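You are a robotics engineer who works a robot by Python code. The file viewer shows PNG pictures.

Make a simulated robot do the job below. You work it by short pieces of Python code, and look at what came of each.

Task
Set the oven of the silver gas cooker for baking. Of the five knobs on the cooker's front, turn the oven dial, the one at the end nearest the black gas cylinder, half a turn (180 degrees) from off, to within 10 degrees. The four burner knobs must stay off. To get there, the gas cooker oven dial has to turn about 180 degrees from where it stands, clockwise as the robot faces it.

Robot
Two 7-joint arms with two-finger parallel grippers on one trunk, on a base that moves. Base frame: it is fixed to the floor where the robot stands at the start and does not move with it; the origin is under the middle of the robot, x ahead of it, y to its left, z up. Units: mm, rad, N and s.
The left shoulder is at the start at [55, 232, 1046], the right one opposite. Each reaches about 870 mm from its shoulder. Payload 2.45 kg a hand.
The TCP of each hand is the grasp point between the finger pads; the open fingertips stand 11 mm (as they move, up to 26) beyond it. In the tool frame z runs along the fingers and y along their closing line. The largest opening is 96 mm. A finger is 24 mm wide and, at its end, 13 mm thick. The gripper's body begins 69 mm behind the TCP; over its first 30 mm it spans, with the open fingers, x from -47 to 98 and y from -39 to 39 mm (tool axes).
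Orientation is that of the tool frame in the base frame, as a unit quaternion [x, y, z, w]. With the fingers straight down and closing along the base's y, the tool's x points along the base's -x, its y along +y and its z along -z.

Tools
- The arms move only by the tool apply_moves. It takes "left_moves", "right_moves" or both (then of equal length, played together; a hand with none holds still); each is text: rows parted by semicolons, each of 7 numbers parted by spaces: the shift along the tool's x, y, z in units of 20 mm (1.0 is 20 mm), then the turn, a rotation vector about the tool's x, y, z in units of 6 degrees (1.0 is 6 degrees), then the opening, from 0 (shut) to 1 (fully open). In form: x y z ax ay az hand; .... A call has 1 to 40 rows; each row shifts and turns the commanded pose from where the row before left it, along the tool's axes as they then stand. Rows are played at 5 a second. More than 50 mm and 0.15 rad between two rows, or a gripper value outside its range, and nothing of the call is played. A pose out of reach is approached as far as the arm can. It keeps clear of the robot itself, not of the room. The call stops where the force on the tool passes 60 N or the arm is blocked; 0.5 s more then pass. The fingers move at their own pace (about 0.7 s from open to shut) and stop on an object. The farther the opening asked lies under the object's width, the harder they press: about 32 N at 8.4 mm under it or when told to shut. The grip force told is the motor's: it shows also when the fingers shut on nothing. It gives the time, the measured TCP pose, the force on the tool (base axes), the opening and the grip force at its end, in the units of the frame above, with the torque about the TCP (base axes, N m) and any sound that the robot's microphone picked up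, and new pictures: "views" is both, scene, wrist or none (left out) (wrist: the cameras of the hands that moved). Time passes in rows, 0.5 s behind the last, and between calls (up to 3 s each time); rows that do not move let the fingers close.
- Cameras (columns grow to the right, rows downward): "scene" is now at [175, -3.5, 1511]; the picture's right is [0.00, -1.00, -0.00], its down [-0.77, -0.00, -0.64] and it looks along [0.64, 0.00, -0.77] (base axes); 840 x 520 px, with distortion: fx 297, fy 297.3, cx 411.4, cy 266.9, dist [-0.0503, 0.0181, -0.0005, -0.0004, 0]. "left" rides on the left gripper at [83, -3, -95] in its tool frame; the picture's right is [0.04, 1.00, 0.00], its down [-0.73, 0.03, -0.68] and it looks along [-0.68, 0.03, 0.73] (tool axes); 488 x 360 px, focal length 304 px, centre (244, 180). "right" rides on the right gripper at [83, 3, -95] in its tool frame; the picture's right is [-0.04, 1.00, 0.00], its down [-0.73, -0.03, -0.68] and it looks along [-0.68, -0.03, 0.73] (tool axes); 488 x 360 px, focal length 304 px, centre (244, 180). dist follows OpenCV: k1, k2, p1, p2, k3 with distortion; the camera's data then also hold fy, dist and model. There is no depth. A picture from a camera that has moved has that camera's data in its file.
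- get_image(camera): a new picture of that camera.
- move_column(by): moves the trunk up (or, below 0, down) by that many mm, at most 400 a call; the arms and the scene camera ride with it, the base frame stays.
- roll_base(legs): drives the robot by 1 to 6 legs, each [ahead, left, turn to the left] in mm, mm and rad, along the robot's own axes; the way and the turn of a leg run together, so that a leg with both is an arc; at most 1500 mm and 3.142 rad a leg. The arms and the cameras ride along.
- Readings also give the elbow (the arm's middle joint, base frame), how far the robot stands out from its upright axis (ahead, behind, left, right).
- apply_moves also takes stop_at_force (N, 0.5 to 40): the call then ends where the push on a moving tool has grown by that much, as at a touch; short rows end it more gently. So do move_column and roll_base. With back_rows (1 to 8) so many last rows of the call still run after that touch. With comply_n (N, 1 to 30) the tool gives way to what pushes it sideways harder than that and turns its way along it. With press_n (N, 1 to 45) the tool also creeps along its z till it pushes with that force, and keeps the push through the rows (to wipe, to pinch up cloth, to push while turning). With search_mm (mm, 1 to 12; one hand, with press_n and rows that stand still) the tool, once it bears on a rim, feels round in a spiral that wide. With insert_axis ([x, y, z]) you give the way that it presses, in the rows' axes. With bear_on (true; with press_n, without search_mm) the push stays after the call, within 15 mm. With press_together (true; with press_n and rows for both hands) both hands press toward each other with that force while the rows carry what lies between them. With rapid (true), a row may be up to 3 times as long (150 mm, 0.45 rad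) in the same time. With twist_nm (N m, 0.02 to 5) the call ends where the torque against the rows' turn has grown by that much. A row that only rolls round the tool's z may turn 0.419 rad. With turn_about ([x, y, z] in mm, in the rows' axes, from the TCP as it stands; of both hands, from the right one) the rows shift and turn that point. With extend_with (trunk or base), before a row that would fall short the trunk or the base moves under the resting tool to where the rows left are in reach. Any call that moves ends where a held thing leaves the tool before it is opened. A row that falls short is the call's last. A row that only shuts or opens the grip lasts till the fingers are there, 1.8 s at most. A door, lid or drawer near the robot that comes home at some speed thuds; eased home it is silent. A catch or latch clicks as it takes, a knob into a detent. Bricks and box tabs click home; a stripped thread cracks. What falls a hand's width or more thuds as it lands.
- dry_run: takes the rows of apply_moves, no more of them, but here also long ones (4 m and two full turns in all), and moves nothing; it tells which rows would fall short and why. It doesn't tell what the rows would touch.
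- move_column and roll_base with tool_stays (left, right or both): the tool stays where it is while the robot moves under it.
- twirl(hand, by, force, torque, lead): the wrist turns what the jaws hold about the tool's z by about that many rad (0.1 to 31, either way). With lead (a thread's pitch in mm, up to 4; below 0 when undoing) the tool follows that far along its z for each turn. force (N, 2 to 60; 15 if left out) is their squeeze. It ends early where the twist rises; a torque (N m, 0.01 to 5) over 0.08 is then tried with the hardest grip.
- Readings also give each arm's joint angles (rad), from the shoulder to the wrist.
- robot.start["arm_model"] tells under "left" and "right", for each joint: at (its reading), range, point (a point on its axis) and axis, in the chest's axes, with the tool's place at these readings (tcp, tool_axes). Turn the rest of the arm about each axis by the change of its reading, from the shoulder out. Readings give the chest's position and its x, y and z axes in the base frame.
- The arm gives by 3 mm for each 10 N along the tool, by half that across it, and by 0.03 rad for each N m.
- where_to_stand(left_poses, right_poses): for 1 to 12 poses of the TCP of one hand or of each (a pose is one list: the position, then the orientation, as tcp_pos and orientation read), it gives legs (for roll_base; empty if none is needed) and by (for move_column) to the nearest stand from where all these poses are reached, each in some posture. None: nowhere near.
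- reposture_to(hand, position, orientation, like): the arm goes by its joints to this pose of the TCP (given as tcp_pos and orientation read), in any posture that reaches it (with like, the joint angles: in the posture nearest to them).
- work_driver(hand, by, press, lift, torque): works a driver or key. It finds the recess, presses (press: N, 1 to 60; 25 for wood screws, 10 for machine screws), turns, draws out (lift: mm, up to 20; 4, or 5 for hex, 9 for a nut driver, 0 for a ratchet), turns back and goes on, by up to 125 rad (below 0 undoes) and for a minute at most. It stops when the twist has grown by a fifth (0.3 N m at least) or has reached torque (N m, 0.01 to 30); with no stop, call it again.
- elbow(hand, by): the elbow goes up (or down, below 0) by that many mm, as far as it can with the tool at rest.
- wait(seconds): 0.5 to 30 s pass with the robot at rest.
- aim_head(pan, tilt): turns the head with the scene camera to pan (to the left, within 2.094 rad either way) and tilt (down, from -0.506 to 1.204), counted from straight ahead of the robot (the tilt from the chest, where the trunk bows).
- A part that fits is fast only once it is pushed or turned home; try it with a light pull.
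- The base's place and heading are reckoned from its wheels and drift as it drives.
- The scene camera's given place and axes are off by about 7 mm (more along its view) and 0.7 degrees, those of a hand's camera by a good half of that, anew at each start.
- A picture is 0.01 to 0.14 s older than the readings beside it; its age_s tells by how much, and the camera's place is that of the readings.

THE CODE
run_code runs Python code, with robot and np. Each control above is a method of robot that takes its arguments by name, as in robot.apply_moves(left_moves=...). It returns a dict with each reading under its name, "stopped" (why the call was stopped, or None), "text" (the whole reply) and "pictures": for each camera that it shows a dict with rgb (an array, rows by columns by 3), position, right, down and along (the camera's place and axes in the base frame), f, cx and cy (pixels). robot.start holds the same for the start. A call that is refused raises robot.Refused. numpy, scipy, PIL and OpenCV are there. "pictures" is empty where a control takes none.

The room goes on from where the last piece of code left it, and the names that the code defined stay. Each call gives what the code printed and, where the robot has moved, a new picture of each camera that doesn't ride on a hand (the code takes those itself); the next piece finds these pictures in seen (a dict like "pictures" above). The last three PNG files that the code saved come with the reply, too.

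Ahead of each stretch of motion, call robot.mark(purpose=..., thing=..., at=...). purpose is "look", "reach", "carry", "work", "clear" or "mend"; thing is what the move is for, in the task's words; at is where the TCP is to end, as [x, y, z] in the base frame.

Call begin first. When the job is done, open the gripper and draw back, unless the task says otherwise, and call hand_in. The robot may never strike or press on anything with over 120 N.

Request:
begin()

```text
The code runs in /workdir/runs/start0.
clock: 0.0
left_tcp_pos: [451.5, -18.6, 957.9]
left_orientation: [0.0, 1.0, 0.002, -0.001]
left_wrist_force: [0.7, 0.8, -0.6]
left_ft_torque: [0.0, 0.02, 0.0]
left_finger_gap: 96.2
left_grip_force: 0.1
left_joint angles: [1.665, 0.183, -1.119, 1.705, 1.55, -2.012, 1.499]
left_elbow: [398.1, 268.5, 1035.1]
right_tcp_pos: [296.0, -342.2, 908.0]
right_orientation: [0.0, 1.0, 0.0, -0.001]
right_wrist_force: [-0.1, -0.6, 0.6]
right_ft_torque: [0.02, -0.01, 0.0]
right_finger_gap: 95.8
right_grip_force: 0.0
right_joint angles: [0.667, 1.515, -0.182, 2.491, -1.347, 1.801, -2.178]
right_elbow: [94.1, -578.5, 1039.6]
trunk travel left (down, up): [-216.0, 351.0]
robot x, y, heading: [0.5, -2.8, 0.004]
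stands out: [499.0, 275.0, 332.0, 648.0]
chest position: [39.2, -4.0, 1048.8]
chest axes: [[0.9852, 0.0004, -0.1712], [0.0, 1.0, 0.0025], [0.1712, -0.0024, 0.9852]]
head pan, tilt: [0.003, 0.869]
at 0 s; pictures: scene
```

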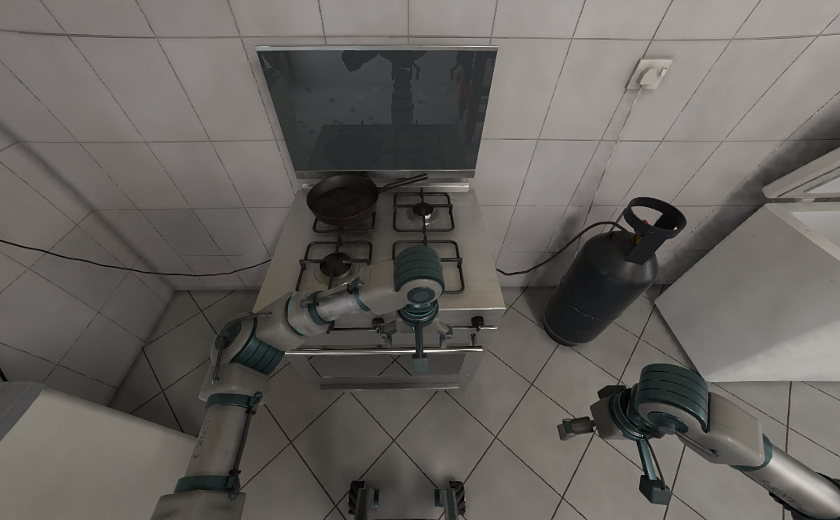

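```python
from PIL import Image
import cv2
print(robot.start.keys())
print(robot.start['arm_model'])
P={}
for c in ['scene','left','right']:
    r=robot.get_image(camera=c)
    p=r['pictures'][c]; P[c]=p
    print(c,{k:v for k,v in p.items() if k!='rgb'})
im=Image.fromarray(P['scene']['rgb']).crop((260,270,540,410)).resize((1400,700),Image.BICUBIC); im.save('a.png')
Image.fromarray(P['left']['rgb']).resize((976,720),Image.BICUBIC).save('b.png')
Image.fromarray(P['right']['rgb']).resize((976,720),Image.BICUBIC).save('c.png')
```

```text
dict_keys(['stopped', 'text', 'clock', 'left_tcp_pos', 'left_orientation', 'left_wrist_force', 'left_ft_torque', 'left_finger_gap', 'left_grip_force', 'left_joint angles', 'left_elbow', 'right_tcp_pos', 'right_orientation', 'right_wrist_force', 'right_ft_torque', 'right_finger_gap', 'right_grip_force', 'right_joint angles', 'right_elbow', 'trunk travel left (down, up)', 'robot x, y, heading', 'stands out', 'chest position', 'chest axes', 'head pan, tilt', 'pictures', 'arm_model'])
{'left': {'at': [1.66487, 0.18396, -1.11963, 1.70519, 1.55055, -2.01236, 1.49959], 'range': [[-1.15192, 2.96706], [-0.40143, 2.56563], [-2.56563, 2.56563], [0.03491, 2.51327], [-2.86234, 2.86234], [-2.00713, 2.00713], [-3.00197, 3.00197]], 'point': [[15.6, 164.0, 0.3], [15.6, 235.0, 0.1], [116.4, 253.8, 10.0], [355.1, 270.8, 46.8], [383.9, 181.5, 95.7], [381.5, -12.5, 189.4], [391.0, -12.7, 135.3]], 'axis': [[-0.0004, -1.0, 0.0024], [-0.098, 0.0025, 0.9952], [-0.9785, -0.1828, -0.0959], [0.1674, -0.4309, -0.8867], [0.0115, 0.9002, -0.4353], [-0.9822, -0.0714, -0.1736], [-0.1743, 0.0037, 0.9847]], 'slides': [False, False, False, False, False, False, False], 'tcp': [417.5, -13.2, -14.0], 'tool_axes': [[-0.9847, -0.0002, -0.1743], [0.0005, 1.0, -0.0037], [0.1743, -0.0037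, -0.9847]]}, 'right': {'at': [0.66741, 1.51529, -0.18204, 2.48989, -1.34757, 1.80101, -2.17835], 'range': [[-1.15192, 2.96706], [-0.40143, 2.56563], [-2.56563, 2.56563], [0.03491, 2.51327], [-2.86234, 2.86234], [-2.00713, 2.00713], [-3.00197, 3.00197]], 'point': [[15.5, -158.8, 1.1], [15.4, -229.8, 1.3], [19.0, -332.6, -3.0], [54.0, -572.2, 1.5], [127.5, -509.2, 44.3], [236.9, -336.8, 112.8], [246.5, -337.0, 58.7]], 'axis': [[-0.0004, -1.0, 0.0024], [-0.7829, -0.0012, -0.6222], [0.0341, -0.9986, -0.041], [-0.4693, -0.0522, 0.8815], [0.5081, 0.8005, 0.3179], [-0.8081, 0.5708, -0.1454], [0.1741, -0.0044, -0.9847]], 'slides': [False, False, False, False, False, False, False], 'tcp': [272.9, -337.7, -90.6], 'tool_axes': [[-0.9847, -0.0001, -0.1741], [0.0007, 1.0, -0.0043], [0.1741, -0.0044, -0.9847]]}}
scene {'position': array([ 175. ,   -3.5, 1511. ]), 'right': array([ 0.0032, -1.    , -0.0025]), 'down': array([-0.7662, -0.0009, -0.6426]), 'along': array([ 0.6426,  0.004 , -0.7662]), 'f': 297.0, 'cx': 411.4, 'cy': 266.9, 'fy': 297.3, 'dist': array([-0.0503,  0.0181, -0.0005, -0.0004,  0.    ]), 'model': 'radial', 'age_s': 0.078}
left {'position': array([ 370.4,  -21.6, 1054.4]), 'right': array([-0.0409,  0.9992,  0.0022]), 'down': array([0.7341, 0.0285, 0.6785]), 'along': array([ 0.6778,  0.0295, -0.7346]), 'f': 304.4, 'cx': 244.0, 'cy': 180.0, 'age_s': 0.063}
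right {'position': array([ 215.2, -339.8, 1003.1]), 'right': array([4.090e-02, 9.992e-01, 8.000e-04]), 'down': array([ 0.7343, -0.0305,  0.6781]), 'along': array([ 0.6776, -0.0271, -0.7349]), 'f': 304.4, 'cx': 244.0, 'cy': 180.0, 'age_s': 0.081}
at 0 s; pictures: a.png, b.png, c.png
```

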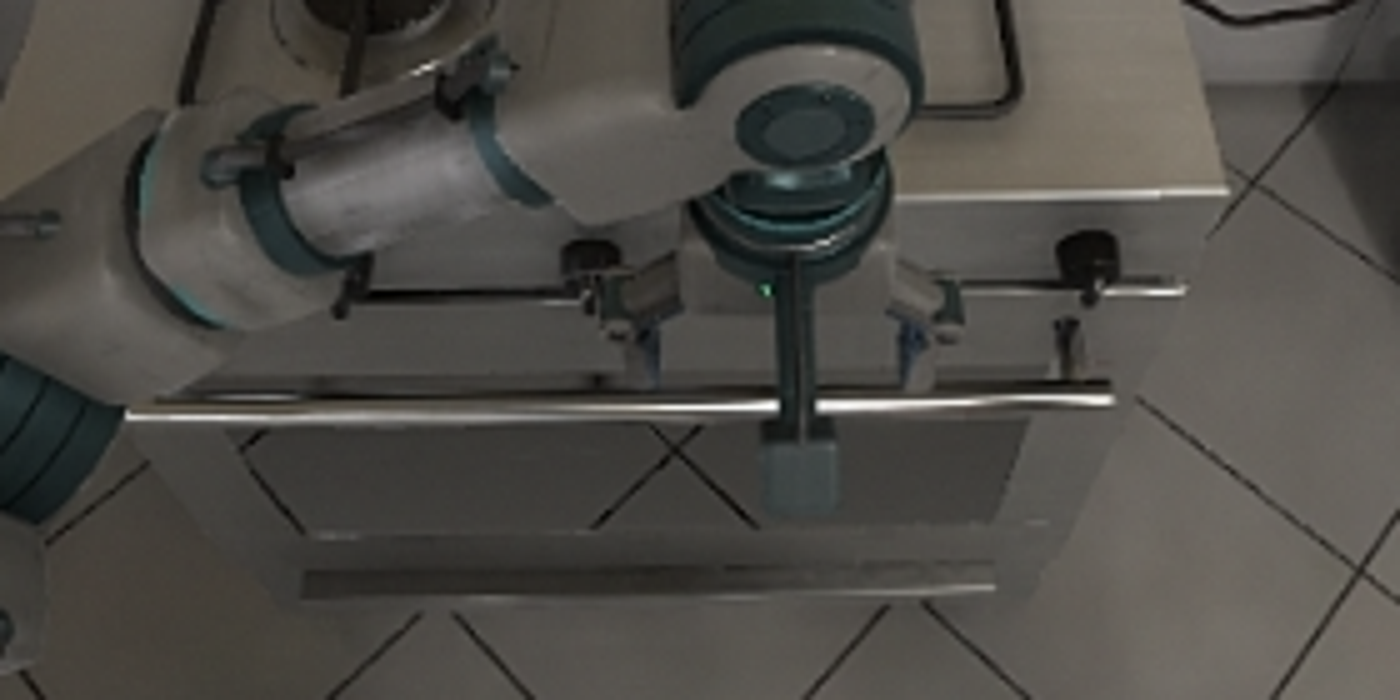

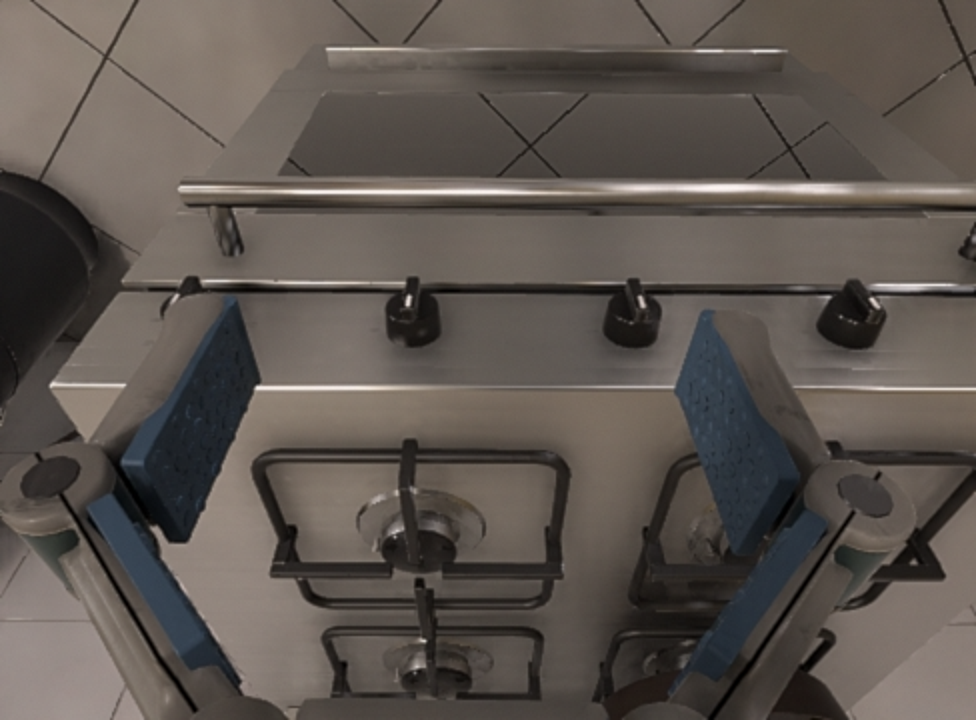

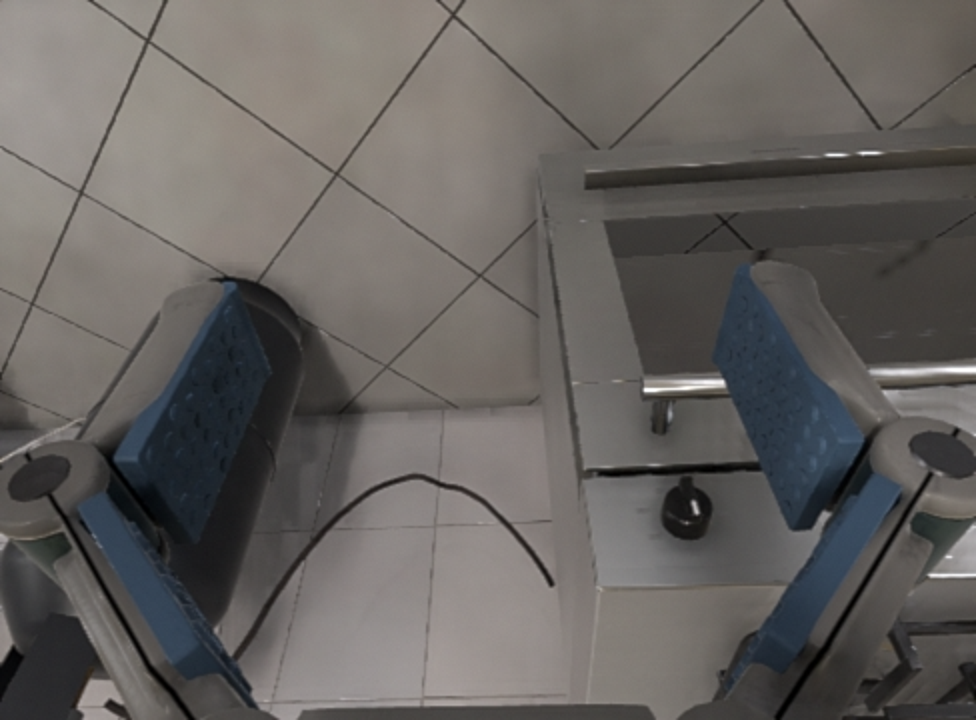

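```python
def crop(p,box,s,name,gain=1.0):
    im=Image.fromarray(p['rgb']).crop(box)
    im=im.resize(((box[2]-box[0])*s,(box[3]-box[1])*s),Image.BICUBIC)
    a=np.asarray(im).astype(float)/255
    a=np.clip(a**0.7*gain,0,1)
    a=(a*255).astype(np.uint8).copy()
    for x in range((box[0]//10+1)*10,box[2],10):
        X=int((x-box[0]+0.5)*s); cv2.line(a,(X,0),(X,8),(255,255,0),1); cv2.putText(a,str(x),(X-12,22),0,0.4,(255,255,0),1)
    for y in range((box[1]//10+1)*10,box[3],10):
        Y=int((y-box[1]+0.5)*s); cv2.line(a,(0,Y),(8,Y),(255,255,0),1); cv2.putText(a,str(y),(10,Y+4),0,0.4,(255,255,0),1)
    Image.fromarray(a).save(name)
def avg(c,n=6):
    ps=[robot.get_image(camera=c)['pictures'][c] for i in range(n)]
    p=dict(ps[-1]); p['rgb']=np.mean([q['rgb'].astype(float) for q in ps],0).round().astype(np.uint8); return p
for c in P: P[c]=avg(c)
crop(P['scene'],(440,295,520,365),12,'a.png',1.3)
crop(P['left'],(170,120,350,200),7,'b.png',1.3)
crop(P['right'],(285,215,385,305),10,'c.png',1.3)
```

```text
at 0 s; pictures: a.png, b.png, c.png
```

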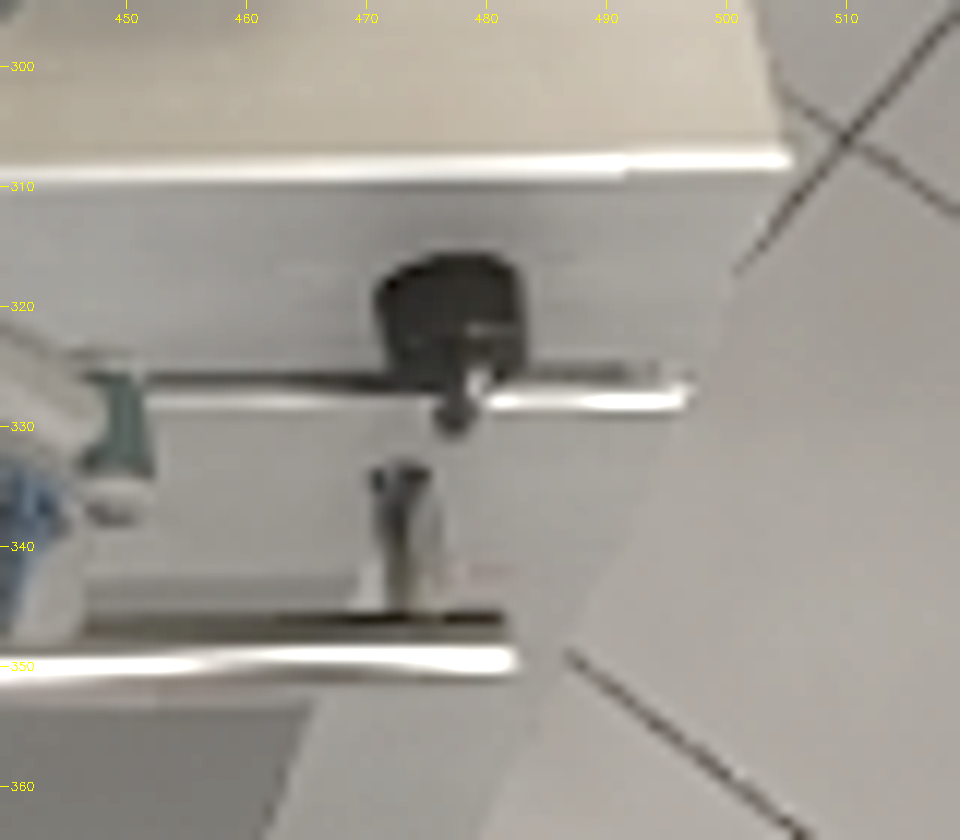

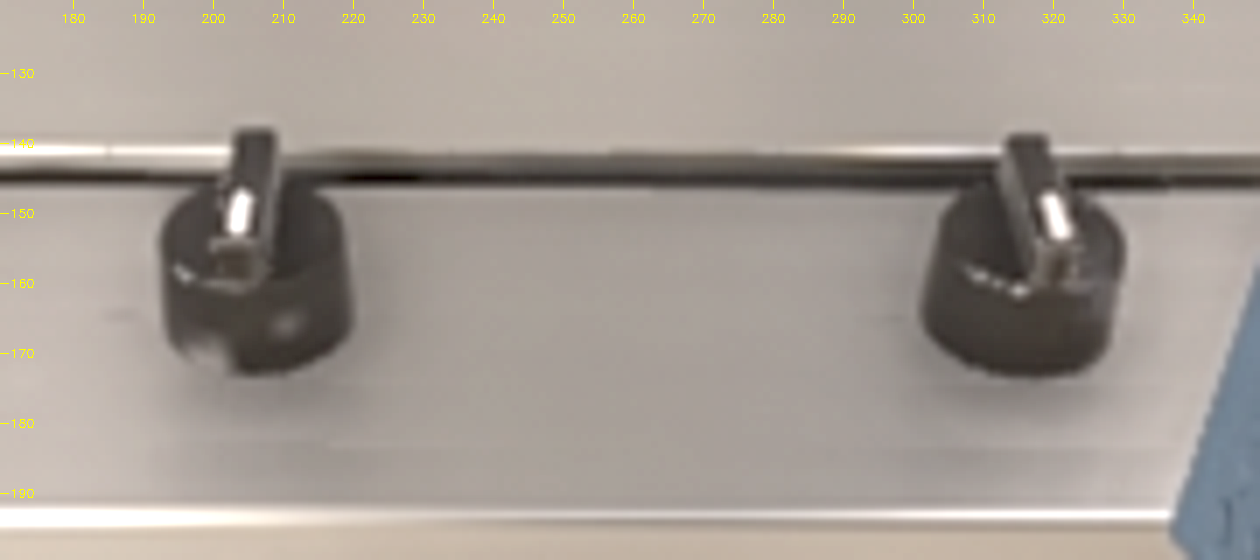

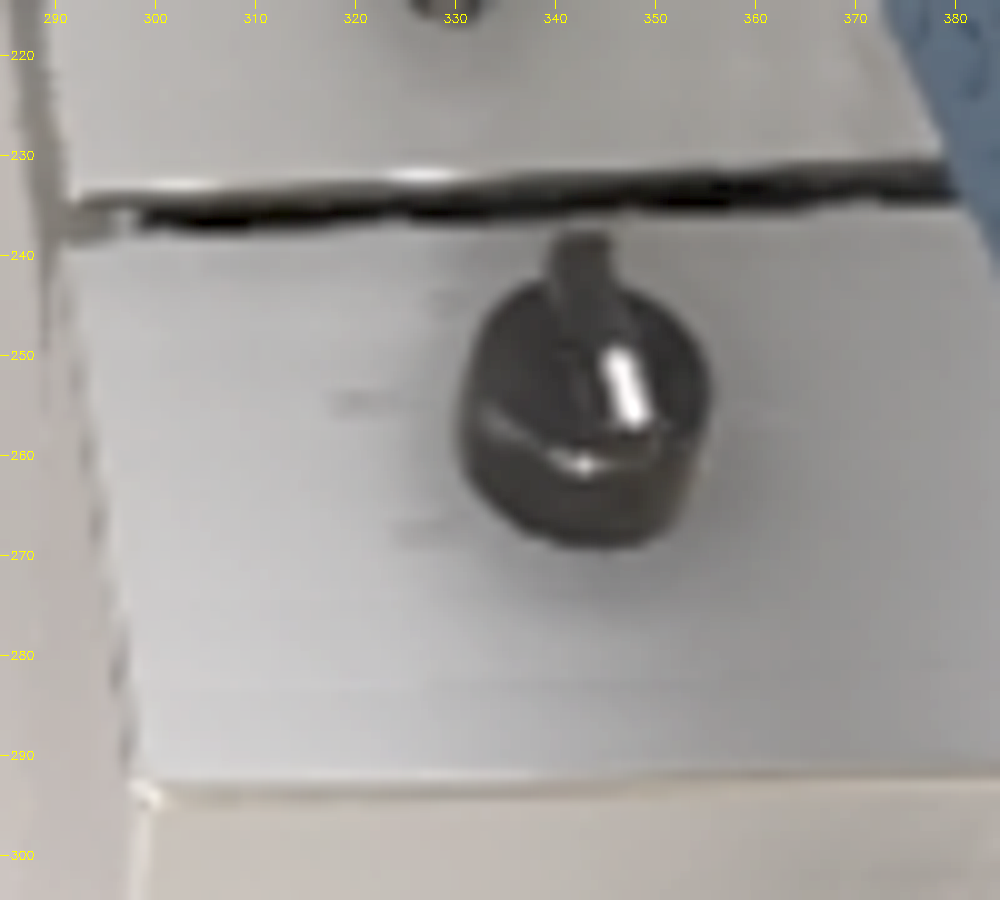

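```python
def ray(p,u,v):
    if 'dist' in p:
        K=np.array([[p['f'],0,p['cx']],[0,p['fy'],p['cy']],[0,0,1]])
        x,y=cv2.undistortPoints(np.array([[[u,v]]],float),K,np.array(p['dist'],float))[0,0]
    else: x,y=(u-p['cx'])/p['f'],(v-p['cy'])/p['f']
    d=np.array(p['along'])+x*np.array(p['right'])+y*np.array(p['down'])
    return np.array(p['position'],float),d/np.linalg.norm(d)
def proj(p,X):
    d=np.array(X,float)-p['position']; c=np.array([d@p['right'],d@p['down'],d@p['along']])
    if 'dist' in p:
        K=np.array([[p['f'],0,p['cx']],[0,p['fy'],p['cy']],[0,0,1]])
        return cv2.projectPoints(c[None],np.zeros(3),np.zeros(3),K,np.array(p['dist'],float))[0].ravel()
    return np.array([p['cx']+p['f']*c[0]/c[2],p['cy']+p['f']*c[1]/c[2]])
def tri(rs):
    A=0;b=0
    for o,d in rs:
        M=np.eye(3)-np.outer(d,d);A=A+M;b=b+M@o
    X=np.linalg.solve(A,b)
    return X.round(1),[round(float(np.linalg.norm(np.cross(X-o,d))),1) for o,d in rs]
S,L,R=P['scene'],P['left'],P['right']
print('top corner',tri([ray(S,505,308),ray(L,25.5,192.5),ray(R,298.5,293.5)]), tri([ray(L,25.5,192.5),ray(R,298.5,293.5)]))
print('white mark',tri([ray(S,479.3,326.3),ray(R,347.2,253.3)]))
print('ridge bottom',tri([ray(S,477.3,330.7),ray(R,342.6,238),ray(L,96,138.3)]),tri([ray(R,342.6,238),ray(L,96,138.3)]))
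print('handle end',tri([ray(S,482,348.5),ray(R,321.5,193),ray(L,90,96.5)]),tri([ray(R,321.5,193),ray(L,90,96.5)]))
print('door corner',tri([ray(S,497,327.5),ray(R,292,234.5),ray(L,61,141.5)]))
crop(L,(15,80,135,205),8,'a.png',1.3)
crop(L,(380,80,488,205),8,'b.png',1.3)
```

```text
top corner (array([ 635.7, -273.3,  790.6]), [8.9, 6.5, 4.9]) (array([ 645. , -277.5,  788.6]), [1.5, 1.5])
white mark (array([ 597.1, -200.9,  746.9]), [5.8, 5.8])
ridge bottom (array([ 600.5, -201.2,  722.1]), [9.8, 3.6, 7.9]) (array([ 607.3, -204.5,  720.8]), [3.1, 3.1])
handle end (array([ 575.9, -225. ,  652.4]), [10.0, 3.0, 11.0]) (array([ 581.3, -228.6,  651.8]), [6.1, 6.1])
door corner (array([ 629.6, -271.8,  690.4]), [10.8, 4.5, 8.7])
at 0 s; pictures: a.png, b.png
```

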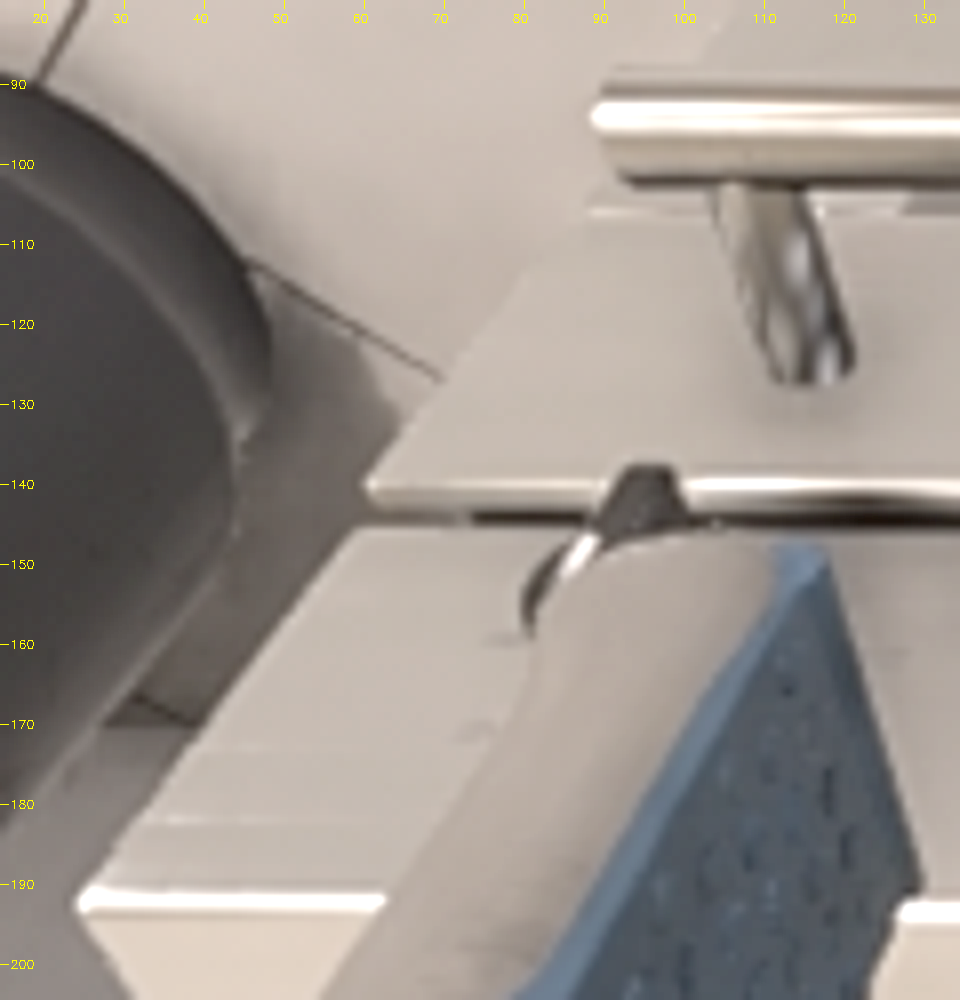

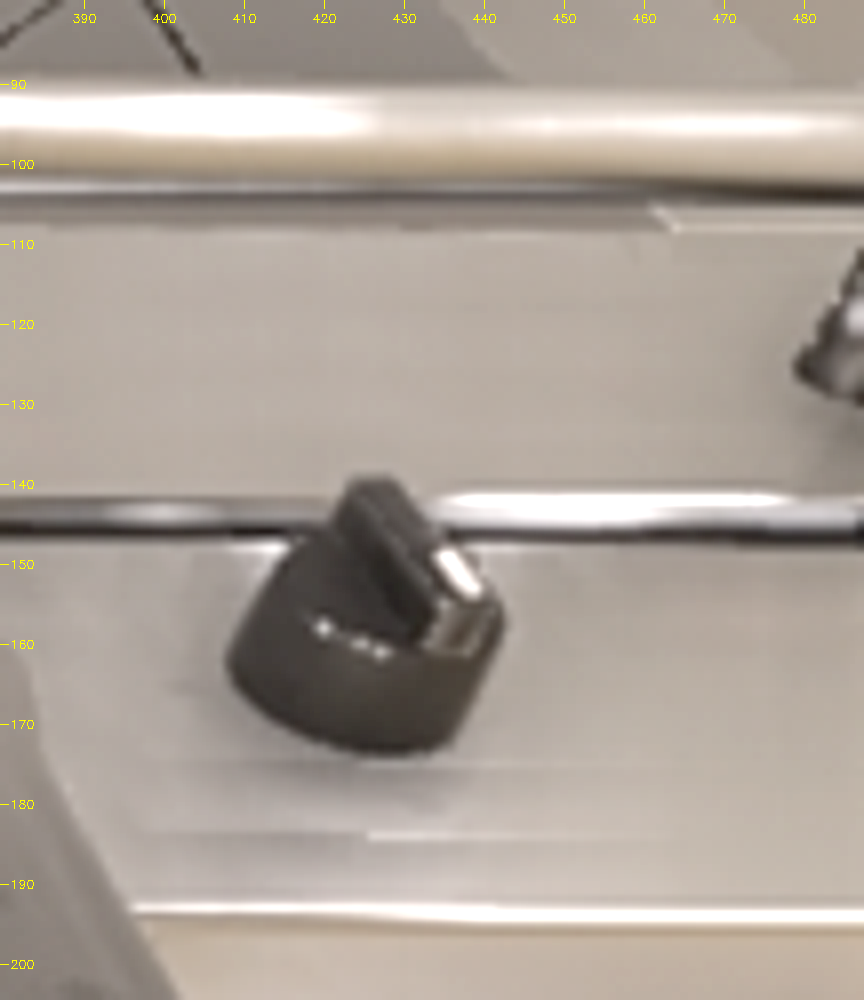

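```python
from scipy.spatial.transform import Rotation as Rot, Slerp
def hit(p,u,v,ax,val):
    o,d=ray(p,u,v); return (o+d*(val-o[ax])/d[ax]).round(1)
for u,v in [(25.5,192.3),(130,193.3),(250,193.3),(330,193.3),(480,194)]: print('L',hit(L,u,v,2,789))
for u,v in [(298.5,293.5),(380,291.8),(480,288)]: print('R',hit(R,u,v,2,789))
for u,v in [(505,307.7),(441,308.7),(255,311)]: print('S',hit(S,u,v,2,789))
print('mark',tri([ray(L,86.8,148.9),ray(R,347.2,253.3)]))
for n,u,v,x in [('rb l',203,138.2,607),('rb r',209,138.2,607),('rt',203,154,607),('rt base',203.4,160,618),('face l',192.5,153,618),('face r',219,153,618),('base top',206.5,173,640)]:
    print(n,hit(L,u,v,0,x))
for n,u,v,x in [('rb l',339.5,238,607),('rb r',345.7,238,607),('rt',348,258,607),('face l',332,253,618),('face r',355.5,253,618),('face top',345,261.3,618),('base top',344,269.3,640)]:
    print(n,hit(R,u,v,0,x))
def pose(r,h='right'): return np.array(r[h+'_tcp_pos'],float),Rot.from_quat(r[h+'_orientation'])
def rows(p0,R0,poses):
    out=[]
    for p,Rr,g in poses:
        d=R0.inv().apply(p-p0)/20; w=(R0.inv()*Rr).as_rotvec()/np.radians(6)
        out.append(' '.join('%.4f'%x for x in [*d,*w,g])); p0,R0=p,Rr
    return '; '.join(out)
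Rup=Rot.from_matrix(np.array([[0,0,1],[0,-1,0],[1,0,0]]).T)  # tool x up, z ahead
p0,R0=pose(robot.start)
for roll in [0,-90,-180]:
    Rt=Rup*Rot.from_euler('z',roll,degrees=True)
    ps=[(np.array([530,-203,738.]),Rt,.5),(np.array([606,-203,738.]),Rt,.5)]+[(np.array([606,-203,738.]),Rt*Rot.from_euler('z',a,degrees=True),.5) for a in (45,90,135,180)]
    print(roll,np.degrees((R0.inv()*Rt).magnitude()),robot.dry_run(right_moves=rows(p0,R0,ps))['text'])
```

```text
L [ 646.3 -278.7  789. ]
L [ 643.1 -150.8  789. ]
L [637.4  -2.6 789. ]
L [633.5  96.4 789. ]
L [627.5 283.1 789. ]
R [ 641.1 -277.4  789. ]
R [ 641.  -159.8  789. ]
R [635.8 -20.3 789. ]
S [ 628.7 -267.8  789. ]
S [625.7 -84.4 789. ]
S [615.4 446.9 789. ]
mark (array([ 603.9, -204.9,  749.8]), [2.3, 2.3])
rb l [607.  -65.9 718.1]
rb r [607.  -57.9 717.6]
rt [607.  -62.6 752.1]
rt base [618.  -62.8 750.5]
face l [618.  -78.4 736.6]
face r [618.  -43.7 734.9]
base top [640.  -59.8 750.6]
rb l [ 607.  -207.4  717.4]
rb r [ 607.  -198.   717.7]
rt [ 607.  -203.3  753.3]
face l [ 618.  -221.4  736.9]
face r [ 618.  -186.   737.9]
face top [ 618.  -205.3  751.8]
base top [ 640.  -202.9  752. ]
0 180.0 right hand would fall short: row 1, 2, 3, 4, 5, 6 (row 1: joint 3, 6 at its end (1 is at the shoulder); short by 110.0 mm and 1.1 rad; another posture of the arm reaches the last pose; with extend_with the robot looks for a place from which the rows are in reach)
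-90 120.06618148384142 right hand would fall short: row 1 (row 1: joint 4 at its end (1 is at the shoulder); short by 236.0 mm and 1.553 rad; another posture of the arm reaches the last pose; with extend_with the robot looks for a place from which the rows are in reach)
-180 90.114591520829 right hand would fall short: row 1, 2, 3, 4 (row 1: joint 4 at its end (1 is at the shoulder); short by 301.0 mm and 1.484 rad; another posture of the arm reaches the last pose; with extend_with the robot looks for a place from which the rows are in reach)
at 0 s; pictures: scene
```

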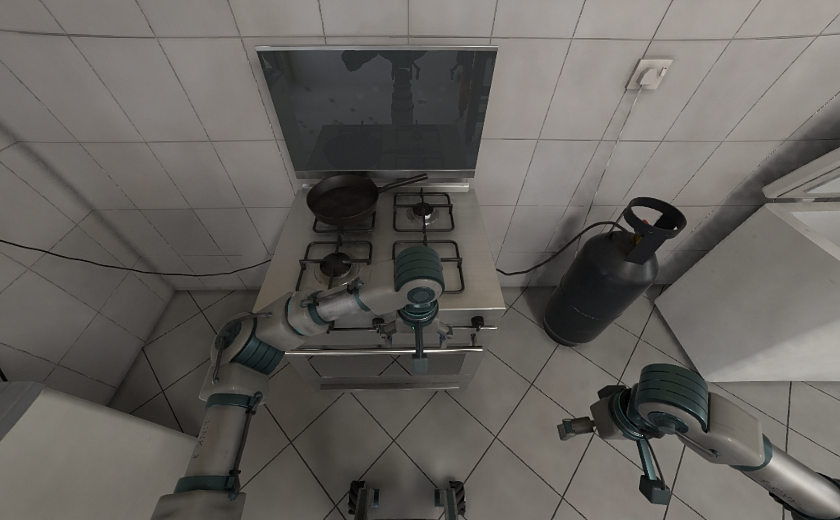

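```python
from scipy.optimize import least_squares
AM=robot.start['arm_model']
def fk(q,r,h='right',allp=False):
    m=AM[h]; Rm=np.eye(3); t=np.zeros(3); pts=[]
    for i in range(7):
        a=np.array(m['axis'][i]);a/=np.linalg.norm(a); c=np.array(m['point'][i])
        pts.append(Rm@c+t)
        Ri=Rot.from_rotvec(a*(q[i]-m['at'][i])).as_matrix()
        t=t+Rm@(c-Ri@c); Rm=Rm@Ri
    C=np.array(r['chest axes']).T; cp=np.array(r['chest position'])
    p=C@(Rm@np.array(m['tcp'])+t)+cp; Rt=Rot.from_matrix(C@Rm@np.array(m['tool_axes']).T)
    if allp: return p,Rt,[C@x+cp for x in pts]
    return p,Rt
def ik(p,Rt,q0,r,h='right',w=1.0):
    lo,hi=np.array(AM[h]['range']).T
    def f(q):
        a,b=fk(q,r,h); return np.r_[a-p,(b*Rt.inv()).as_rotvec()*300,w*(q-q0)]
    s=least_squares(f,np.clip(q0,lo+1e-3,hi-1e-3),bounds=(lo,hi)); return s.x,np.linalg.norm(s.fun[:6])
np.set_printoptions(precision=2,suppress=True)
st=robot.start; q0=np.array(st['right_joint angles'])
print(fk(q0,st)[0],fk(q0,st)[1].as_quat())
for roll in [-180,-90,0]:
    Rt=Rup*Rot.from_euler('z',roll,degrees=True)
    for seed in [q0,np.array([0,.5,0,1.7,0,0,0]),np.array([0,1.,0,1.7,-1.3,.9,-2])]:
        q,e=ik(np.array([606,-203,736.]),Rt,seed,st)
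        print(roll,q,round(e,1),fk(q,st,allp=True)[2][3])
```

```text
[ 292.18 -341.07  911.79] [-0.  1. -0.  0.]
-180 [ 0.2   0.3  -0.16  1.75 -2.86  0.18 -3.  ] 75.7 [  96.56 -331.01  719.  ]
-180 [ 0.16 -0.08 -0.02  1.77 -0.1  -0.19  0.02] 0.0 [  82.83 -206.4   704.59]
-180 [ 0.2   0.3  -0.16  1.75 -2.86  0.18 -3.  ] 75.7 [  96.56 -331.01  719.  ]
-90 [ 0.18 -0.3   0.19  1.77 -2.42  0.28 -2.58] 0.0 [  88.75 -136.69  718.08]
-90 [ 0.17 -0.25  0.14  1.77  0.6  -0.25  0.74] 0.0 [  86.09 -152.56  713.54]
-90 [ 0.18 -0.28  0.17  1.77 -2.46  0.26 -2.51] 0.0 [  87.52 -143.36  716.06]
0 [ 1.76  0.09 -2.57  1.86 -2.86  1.92 -3.  ] 232.2 [ 398.45 -248.15 1030.17]
0 [ 0.36  0.51 -0.64  1.77 -0.99 -0.65 -1.64] 0.0 [ 138.11 -384.1   748.28]
0 [ 0.2   0.21 -0.28  1.77 -0.87 -0.36 -2.08] 0.0 [  96.15 -295.79  710.51]
at 0 s; pictures: none, as the robot has not moved
```

```python
yaw=1.3
Rg=Rot.from_euler('z',yaw,degrees=True)*Rup
K=np.array([605,-204,736.]); n=Rg.apply([0,0,1])
pre=K-60*n
for seed in [[0.2,0.5,-0.64,1.9,-1,-0.7,-1.64],[0.3,0.8,-0.8,1.9,-1,-0.9,-1.5]]:
    q1,e=ik(pre,Rg,np.array(seed),st); print(q1,e)
    for s in np.linspace(0,1,11):
        p,Rr,pts=fk(q0+(q1-q0)*s,st,allp=True)
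        print(round(s,1),p.round(),Rr.apply([0,0,1]),'cam',(p+Rr.apply([83,0,-95])).round(),'elb',pts[3].round(),'wr',pts[5].round())
print(robot.where_to_stand(right_poses=[[*pre,*Rg.as_quat()]]+[[*K,*(Rg*Rot.from_euler('z',a,degrees=True)).as_quat()] for a in (0,90,180)])['text'])
```

```text
[ 0.19  0.57 -0.61  1.95 -1.04 -0.68 -1.64] 0.0004565118384302507
0.0 [ 292. -341.  912.] [ 0. -0. -1.] cam [ 209. -341. 1007.] elb [  93. -576. 1040.] wr [ 292. -341. 1118.]
0.1 [ 320. -281.  893.] [ 0.03  0.31 -0.95] cam [ 235. -305.  983.] elb [ 107. -572. 1008.] wr [ 314. -345. 1089.]
0.2 [ 348. -227.  888.] [ 0.06  0.58 -0.81] cam [ 260. -268.  969.] elb [ 117. -565.  975.] wr [ 335. -347. 1056.]
0.3 [ 379. -183.  893.] [ 0.13  0.78 -0.61] cam [ 287. -234.  963.] elb [ 125. -554.  942.] wr [ 351. -345. 1019.]
0.4 [ 413. -153.  901.] [ 0.24  0.9  -0.37] cam [ 317. -209.  961.] elb [ 129. -541.  909.] wr [ 364. -338.  979.]
0.5 [ 450. -139.  906.] [ 0.38  0.91 -0.15] cam [ 348. -192.  958.] elb [ 129. -524.  877.] wr [ 372. -328.  937.]
0.6 [ 487. -139.  900.] [0.54 0.84 0.03] cam [ 381. -185.  950.] elb [ 126. -505.  847.] wr [ 375. -312.  894.]
0.7 [ 519. -150.  880.] [0.71 0.69 0.14] cam [ 411. -187.  933.] elb [ 121. -483.  819.] wr [ 373. -293.  851.]
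0.8 [ 543. -168.  845.] [0.85 0.49 0.17] cam [ 435. -193.  904.] elb [ 112. -459.  793.] wr [ 367. -269.  810.]
0.9 [ 553. -188.  795.] [0.96 0.26 0.12] cam [ 449. -201.  865.] elb [ 101. -433.  769.] wr [ 355. -242.  771.]
1.0 [ 545. -205.  736.] [ 1.    0.02 -0.  ] cam [ 450. -208.  819.] elb [  87. -405.  749.] wr [ 339. -210.  736.]
[ 0.35  0.71 -0.84  1.95 -1.03 -0.85 -1.49] 0.00032101119216295613
0.0 [ 292. -341.  912.] [ 0. -0. -1.] cam [ 209. -341. 1007.] elb [  93. -576. 1040.] wr [ 292. -341. 1118.]
0.1 [ 320. -282.  893.] [ 0.03  0.31 -0.95] cam [ 235. -304.  983.] elb [ 105. -573. 1012.] wr [ 314. -346. 1089.]
0.2 [ 350. -227.  887.] [ 0.07  0.58 -0.81] cam [ 262. -265.  969.] elb [ 116. -567.  984.] wr [ 334. -347. 1055.]
0.3 [ 382. -184.  891.] [ 0.15  0.78 -0.61] cam [ 290. -232.  964.] elb [ 124. -559.  956.] wr [ 351. -344. 1018.]
0.4 [ 417. -155.  898.] [ 0.26  0.88 -0.39] cam [ 322. -206.  962.] elb [ 131. -548.  927.] wr [ 364. -338.  978.]
0.5 [ 455. -141.  900.] [ 0.4   0.9  -0.18] cam [ 355. -190.  959.] elb [ 135. -535.  900.] wr [ 372. -326.  936.]
0.6 [ 492. -141.  892.] [ 0.56  0.83 -0.01] cam [ 389. -184.  950.] elb [ 136. -520.  873.] wr [ 376. -311.  894.]
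0.7 [ 524. -151.  871.] [0.73 0.68 0.1 ] cam [ 419. -186.  931.] elb [ 136. -503.  847.] wr [ 374. -291.  851.]
0.8 [ 546. -168.  836.] [0.87 0.48 0.13] cam [ 441. -193.  901.] elb [ 134. -484.  823.] wr [ 367. -268.  810.]
0.9 [ 554. -187.  790.] [0.96 0.26 0.09] cam [ 452. -201.  863.] elb [ 130. -463.  801.] wr [ 355. -240.  772.]
1.0 [ 545. -205.  736.] [ 1.    0.02 -0.  ] cam [ 450. -208.  819.] elb [ 123. -440.  780.] wr [ 339. -210.  736.]
legs: []
by: 0.0
at 0 s; pictures: scene
```

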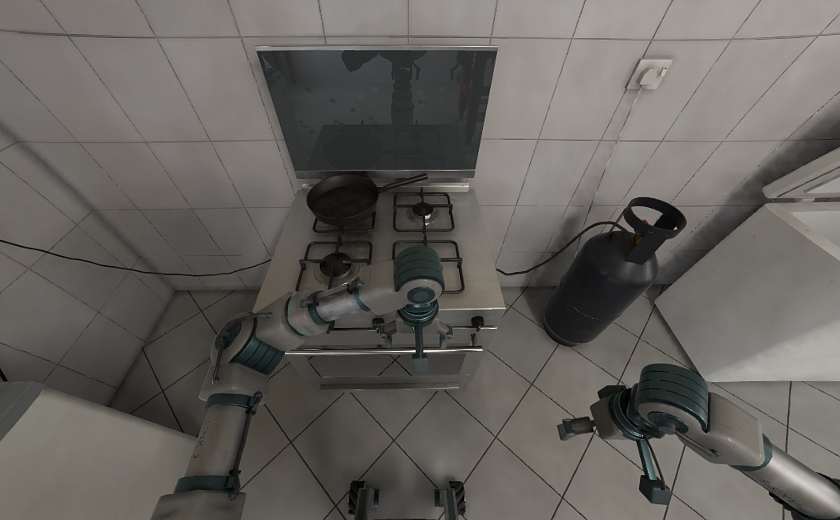

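```python
q1,e=ik(pre,Rg,np.array([0.2,0.5,-0.64,1.9,-1,-0.7,-1.64]),st)
def ease(N,a=0.15):
    t=(np.arange(N)+.5)/N; v=np.minimum(1,np.minimum(t/a,(1-t)/a)); return np.cumsum(v)/v.sum()
def path(kind,N=30):
    ps=[]
    rv=(Rg*R0.inv()).as_rotvec()
    if (Rot.from_rotvec(rv/2)*R0).apply([0,0,1])[1]<0: rv=rv*(1-2*np.pi/np.linalg.norm(rv))
    pa,Ra=fk(q0,st)
    for s in ease(N):
        g=1+(0.42-1)*s
        if kind=='geo': ps.append((p0+(pre-p0)*s,Rot.from_rotvec(rv*s)*R0,g))
        else:
            p,Rr=fk(q0+(q1-q0)*s,st); p=p+(p0-pa)*(1-s)
            ps.append((kind*p+(1-kind)*(p0+(pre-p0)*s),Rr,g))
    return ps
tail=[(K,Rg,.42)]+[(K,Rg*Rot.from_euler('z',a,degrees=True),.42) for a in (45,90,135,185)]+[(K-100*n,Rg*Rot.from_euler('z',185,degrees=True),.42)]
for kind in ['geo',0,0.5]:
    ps=path(kind); q=q0.copy(); worst=0; Rp=R0; mx=0
    for i,(p,Rr,g) in enumerate(ps):
        q,e=ik(p,Rr,q,st,w=5); worst=max(worst,e); mx=max(mx,(Rp.inv()*Rr).magnitude()); Rp=Rr
        if i%4==1: print('  ',p.round(),q,round(e,1),fk(q,st,allp=True)[2][3].round())
    print(kind,worst,mx,robot.dry_run(right_moves=rows(p0,R0,ps+tail))['text'])
```

```text
[ 300. -340.  905.] [ 0.64  1.53 -0.19  2.46 -1.35  1.74 -2.17] 0.0 [  91. -576. 1042.]
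   [ 333. -322.  883.] [ 0.61  1.69 -0.39  2.35 -1.24  1.29 -2.12] 0.1 [  67. -576. 1087.]
   [ 372. -301.  856.] [ 0.59  1.73 -0.61  2.27 -1.08  0.84 -2.06] 0.0 [  62. -575. 1091.]
   [ 411. -279.  829.] [ 0.56  1.67 -0.79  2.23 -0.87  0.41 -2.07] 0.0 [  70. -578. 1065.]
   [ 450. -258.  802.] [ 0.06  1.44 -0.43  2.21 -0.2   0.05 -2.6 ] 0.6 [  76. -573.  988.]
   [ 489. -236.  775.] [-0.02  0.94 -0.32  2.15 -0.25 -0.16 -2.59] 0.0 [  43. -506.  836.]
   [ 528. -215.  748.] [-0.02  0.36 -0.21  2.03 -0.41 -0.25 -2.59] 0.0 [  23. -348.  723.]
   [ 545. -205.  736.] [-0.01  0.07 -0.13  1.95 -0.52 -0.23 -2.59] 0.0 [  25. -255.  704.]
geo 0.9691147599991667 0.1223034670108988 every row is in reach
   [ 300. -340.  905.] [ 0.64  1.59 -0.22  2.46 -1.34  1.67 -2.23] 0.1 [  81. -577. 1060.]
   [ 333. -322.  883.] [ 0.7   1.77 -0.56  2.3  -1.08  1.15 -2.5 ] 0.1 [  51. -574. 1103.]
   [ 372. -301.  856.] [ 0.7   1.7  -0.82  2.12 -0.65  0.87 -2.81] 0.0 [  62. -577. 1075.]
   [ 411. -279.  829.] [-0.1   1.46 -0.18  1.99 -0.26  0.75 -3.  ] 1.6 [  72. -574.  998.]
   [ 450. -258.  802.] [-0.05  1.1  -0.25  1.94 -0.13  0.59 -2.95] 0.0 [  48. -537.  883.]
   [ 489. -236.  775.] [-0.06  0.73 -0.22  1.95 -0.01  0.3  -2.95] 0.0 [  24. -458.  787.]
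   [ 528. -215.  748.] [-0.05  0.24 -0.12  1.96 -0.05 -0.06 -3.  ] 0.0 [  13. -312.  714.]
   [ 545. -205.  736.] [-0.01 -0.01 -0.06  1.95 -0.17 -0.2  -3.  ] 0.0 [  22. -227.  704.]
0 6.662963881290655 0.13060921620780197 right hand would fall short: row 14, 15, 16, 17, 18, 19, 20, 21, 22, 23, 24, 25, 26, 27, 28, 29, 30, 31, 32, 33, 34, 35, 36 (row 14: joint 3, 7 at its end (1 is at the shoulder); short by 12.0 mm and 0.105 rad; another posture of the arm reaches the last pose; with extend_with the robot looks for a place from which the rows are in reach)
   [ 301. -336.  904.] [ 0.63  1.53 -0.19  2.47 -1.35  1.72 -2.2 ] 0.1 [  90. -577. 1044.]
   [ 335. -289.  884.] [ 0.58  1.64 -0.37  2.36 -1.17  1.21 -2.32] 0.1 [  75. -577. 1070.]
   [ 377. -241.  873.] [ 0.5   1.57 -0.5   2.24 -0.88  0.84 -2.47] 0.0 [  85. -577. 1040.]
   [ 424. -211.  866.] [ 0.33  1.38 -0.49  2.14 -0.52  0.57 -2.65] 0.0 [  94. -568.  974.]
   [ 472. -199.  849.] [ 0.16  1.07 -0.37  2.07 -0.33  0.37 -2.7 ] 0.0 [  82. -529.  872.]
   [ 514. -200.  815.] [ 0.06  0.69 -0.28  2.02 -0.25  0.13 -2.71] 0.0 [  56. -447.  776.]
   [ 540. -204.  763.] [ 0.    0.25 -0.16  1.98 -0.3  -0.12 -2.74] 0.0 [  30. -315.  713.]
   [ 545. -205.  736.] [-0.01  0.03 -0.1   1.95 -0.37 -0.21 -2.76] 0.0 [  24. -242.  704.]
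0.5 0.09728107460351598 0.13060921620780197 every row is in reach
at 0 s; pictures: scene
```

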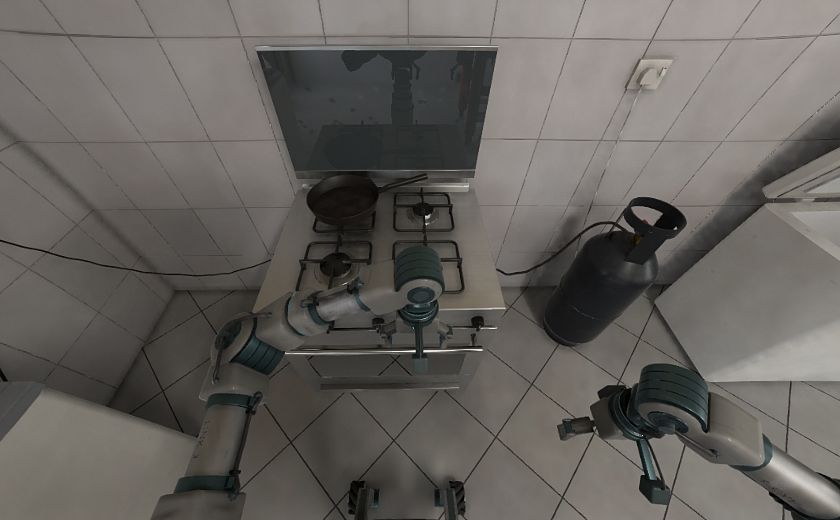

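```python
robot.mark(purpose='reach',thing='gas cooker oven dial',at=pre.tolist())
r=robot.apply_moves(right_moves=rows(p0,R0,path('geo')),views='wrist')
print(r['text'])
R2=avg('right'); L2=avg('left'); S2=avg('scene')
crop(R2,(0,0,488,360),2,'a.png',1.1)
crop(L2,(0,0,244,220),4,'b.png',1.2)
crop(R2,(184,200,304,320),8,'c.png',1.3)
```

```text
clock: 7.1
left_tcp_pos: [451.7, -18.3, 958.1]
left_orientation: [0.0, 1.0, 0.002, -0.001]
left_wrist_force: [0.4, 0.3, -0.1]
left_ft_torque: [-0.04, -0.02, -0.02]
left_finger_gap: 96.2
left_grip_force: 0.0
left_joint angles: [1.667, 0.178, -1.121, 1.7, 1.552, -2.014, 1.499]
left_elbow: [397.2, 266.1, 1032.6]
right_tcp_pos: [544.1, -206.4, 737.4]
right_orientation: [0.708, 0.008, 0.706, -0.009]
right_wrist_force: [-0.5, 0.5, -1.4]
right_ft_torque: [-0.01, 0.01, 0.01]
right_finger_gap: 41.2
right_grip_force: 0.1
right_joint angles: [-0.012, 0.084, -0.133, 1.976, -0.513, -0.253, -2.581]
right_elbow: [22.9, -259.1, 704.6]
right joints allow a turn about the tool's z of: [2.793, -1.571]
trunk travel left (down, up): [-216.0, 351.0]
robot x, y, heading: [0.5, -2.8, 0.004]
stands out: [571.0, 275.0, 332.0, 312.0]
chest position: [40.2, -1.0, 1047.9]
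chest axes: [[0.9852, 0.0001, -0.1716], [0.0, 1.0, 0.0007], [0.1716, -0.0007, 0.9852]]
head pan, tilt: [0.003, 0.869]
at 7 s; pictures: scene, a.png, b.png, c.png
```

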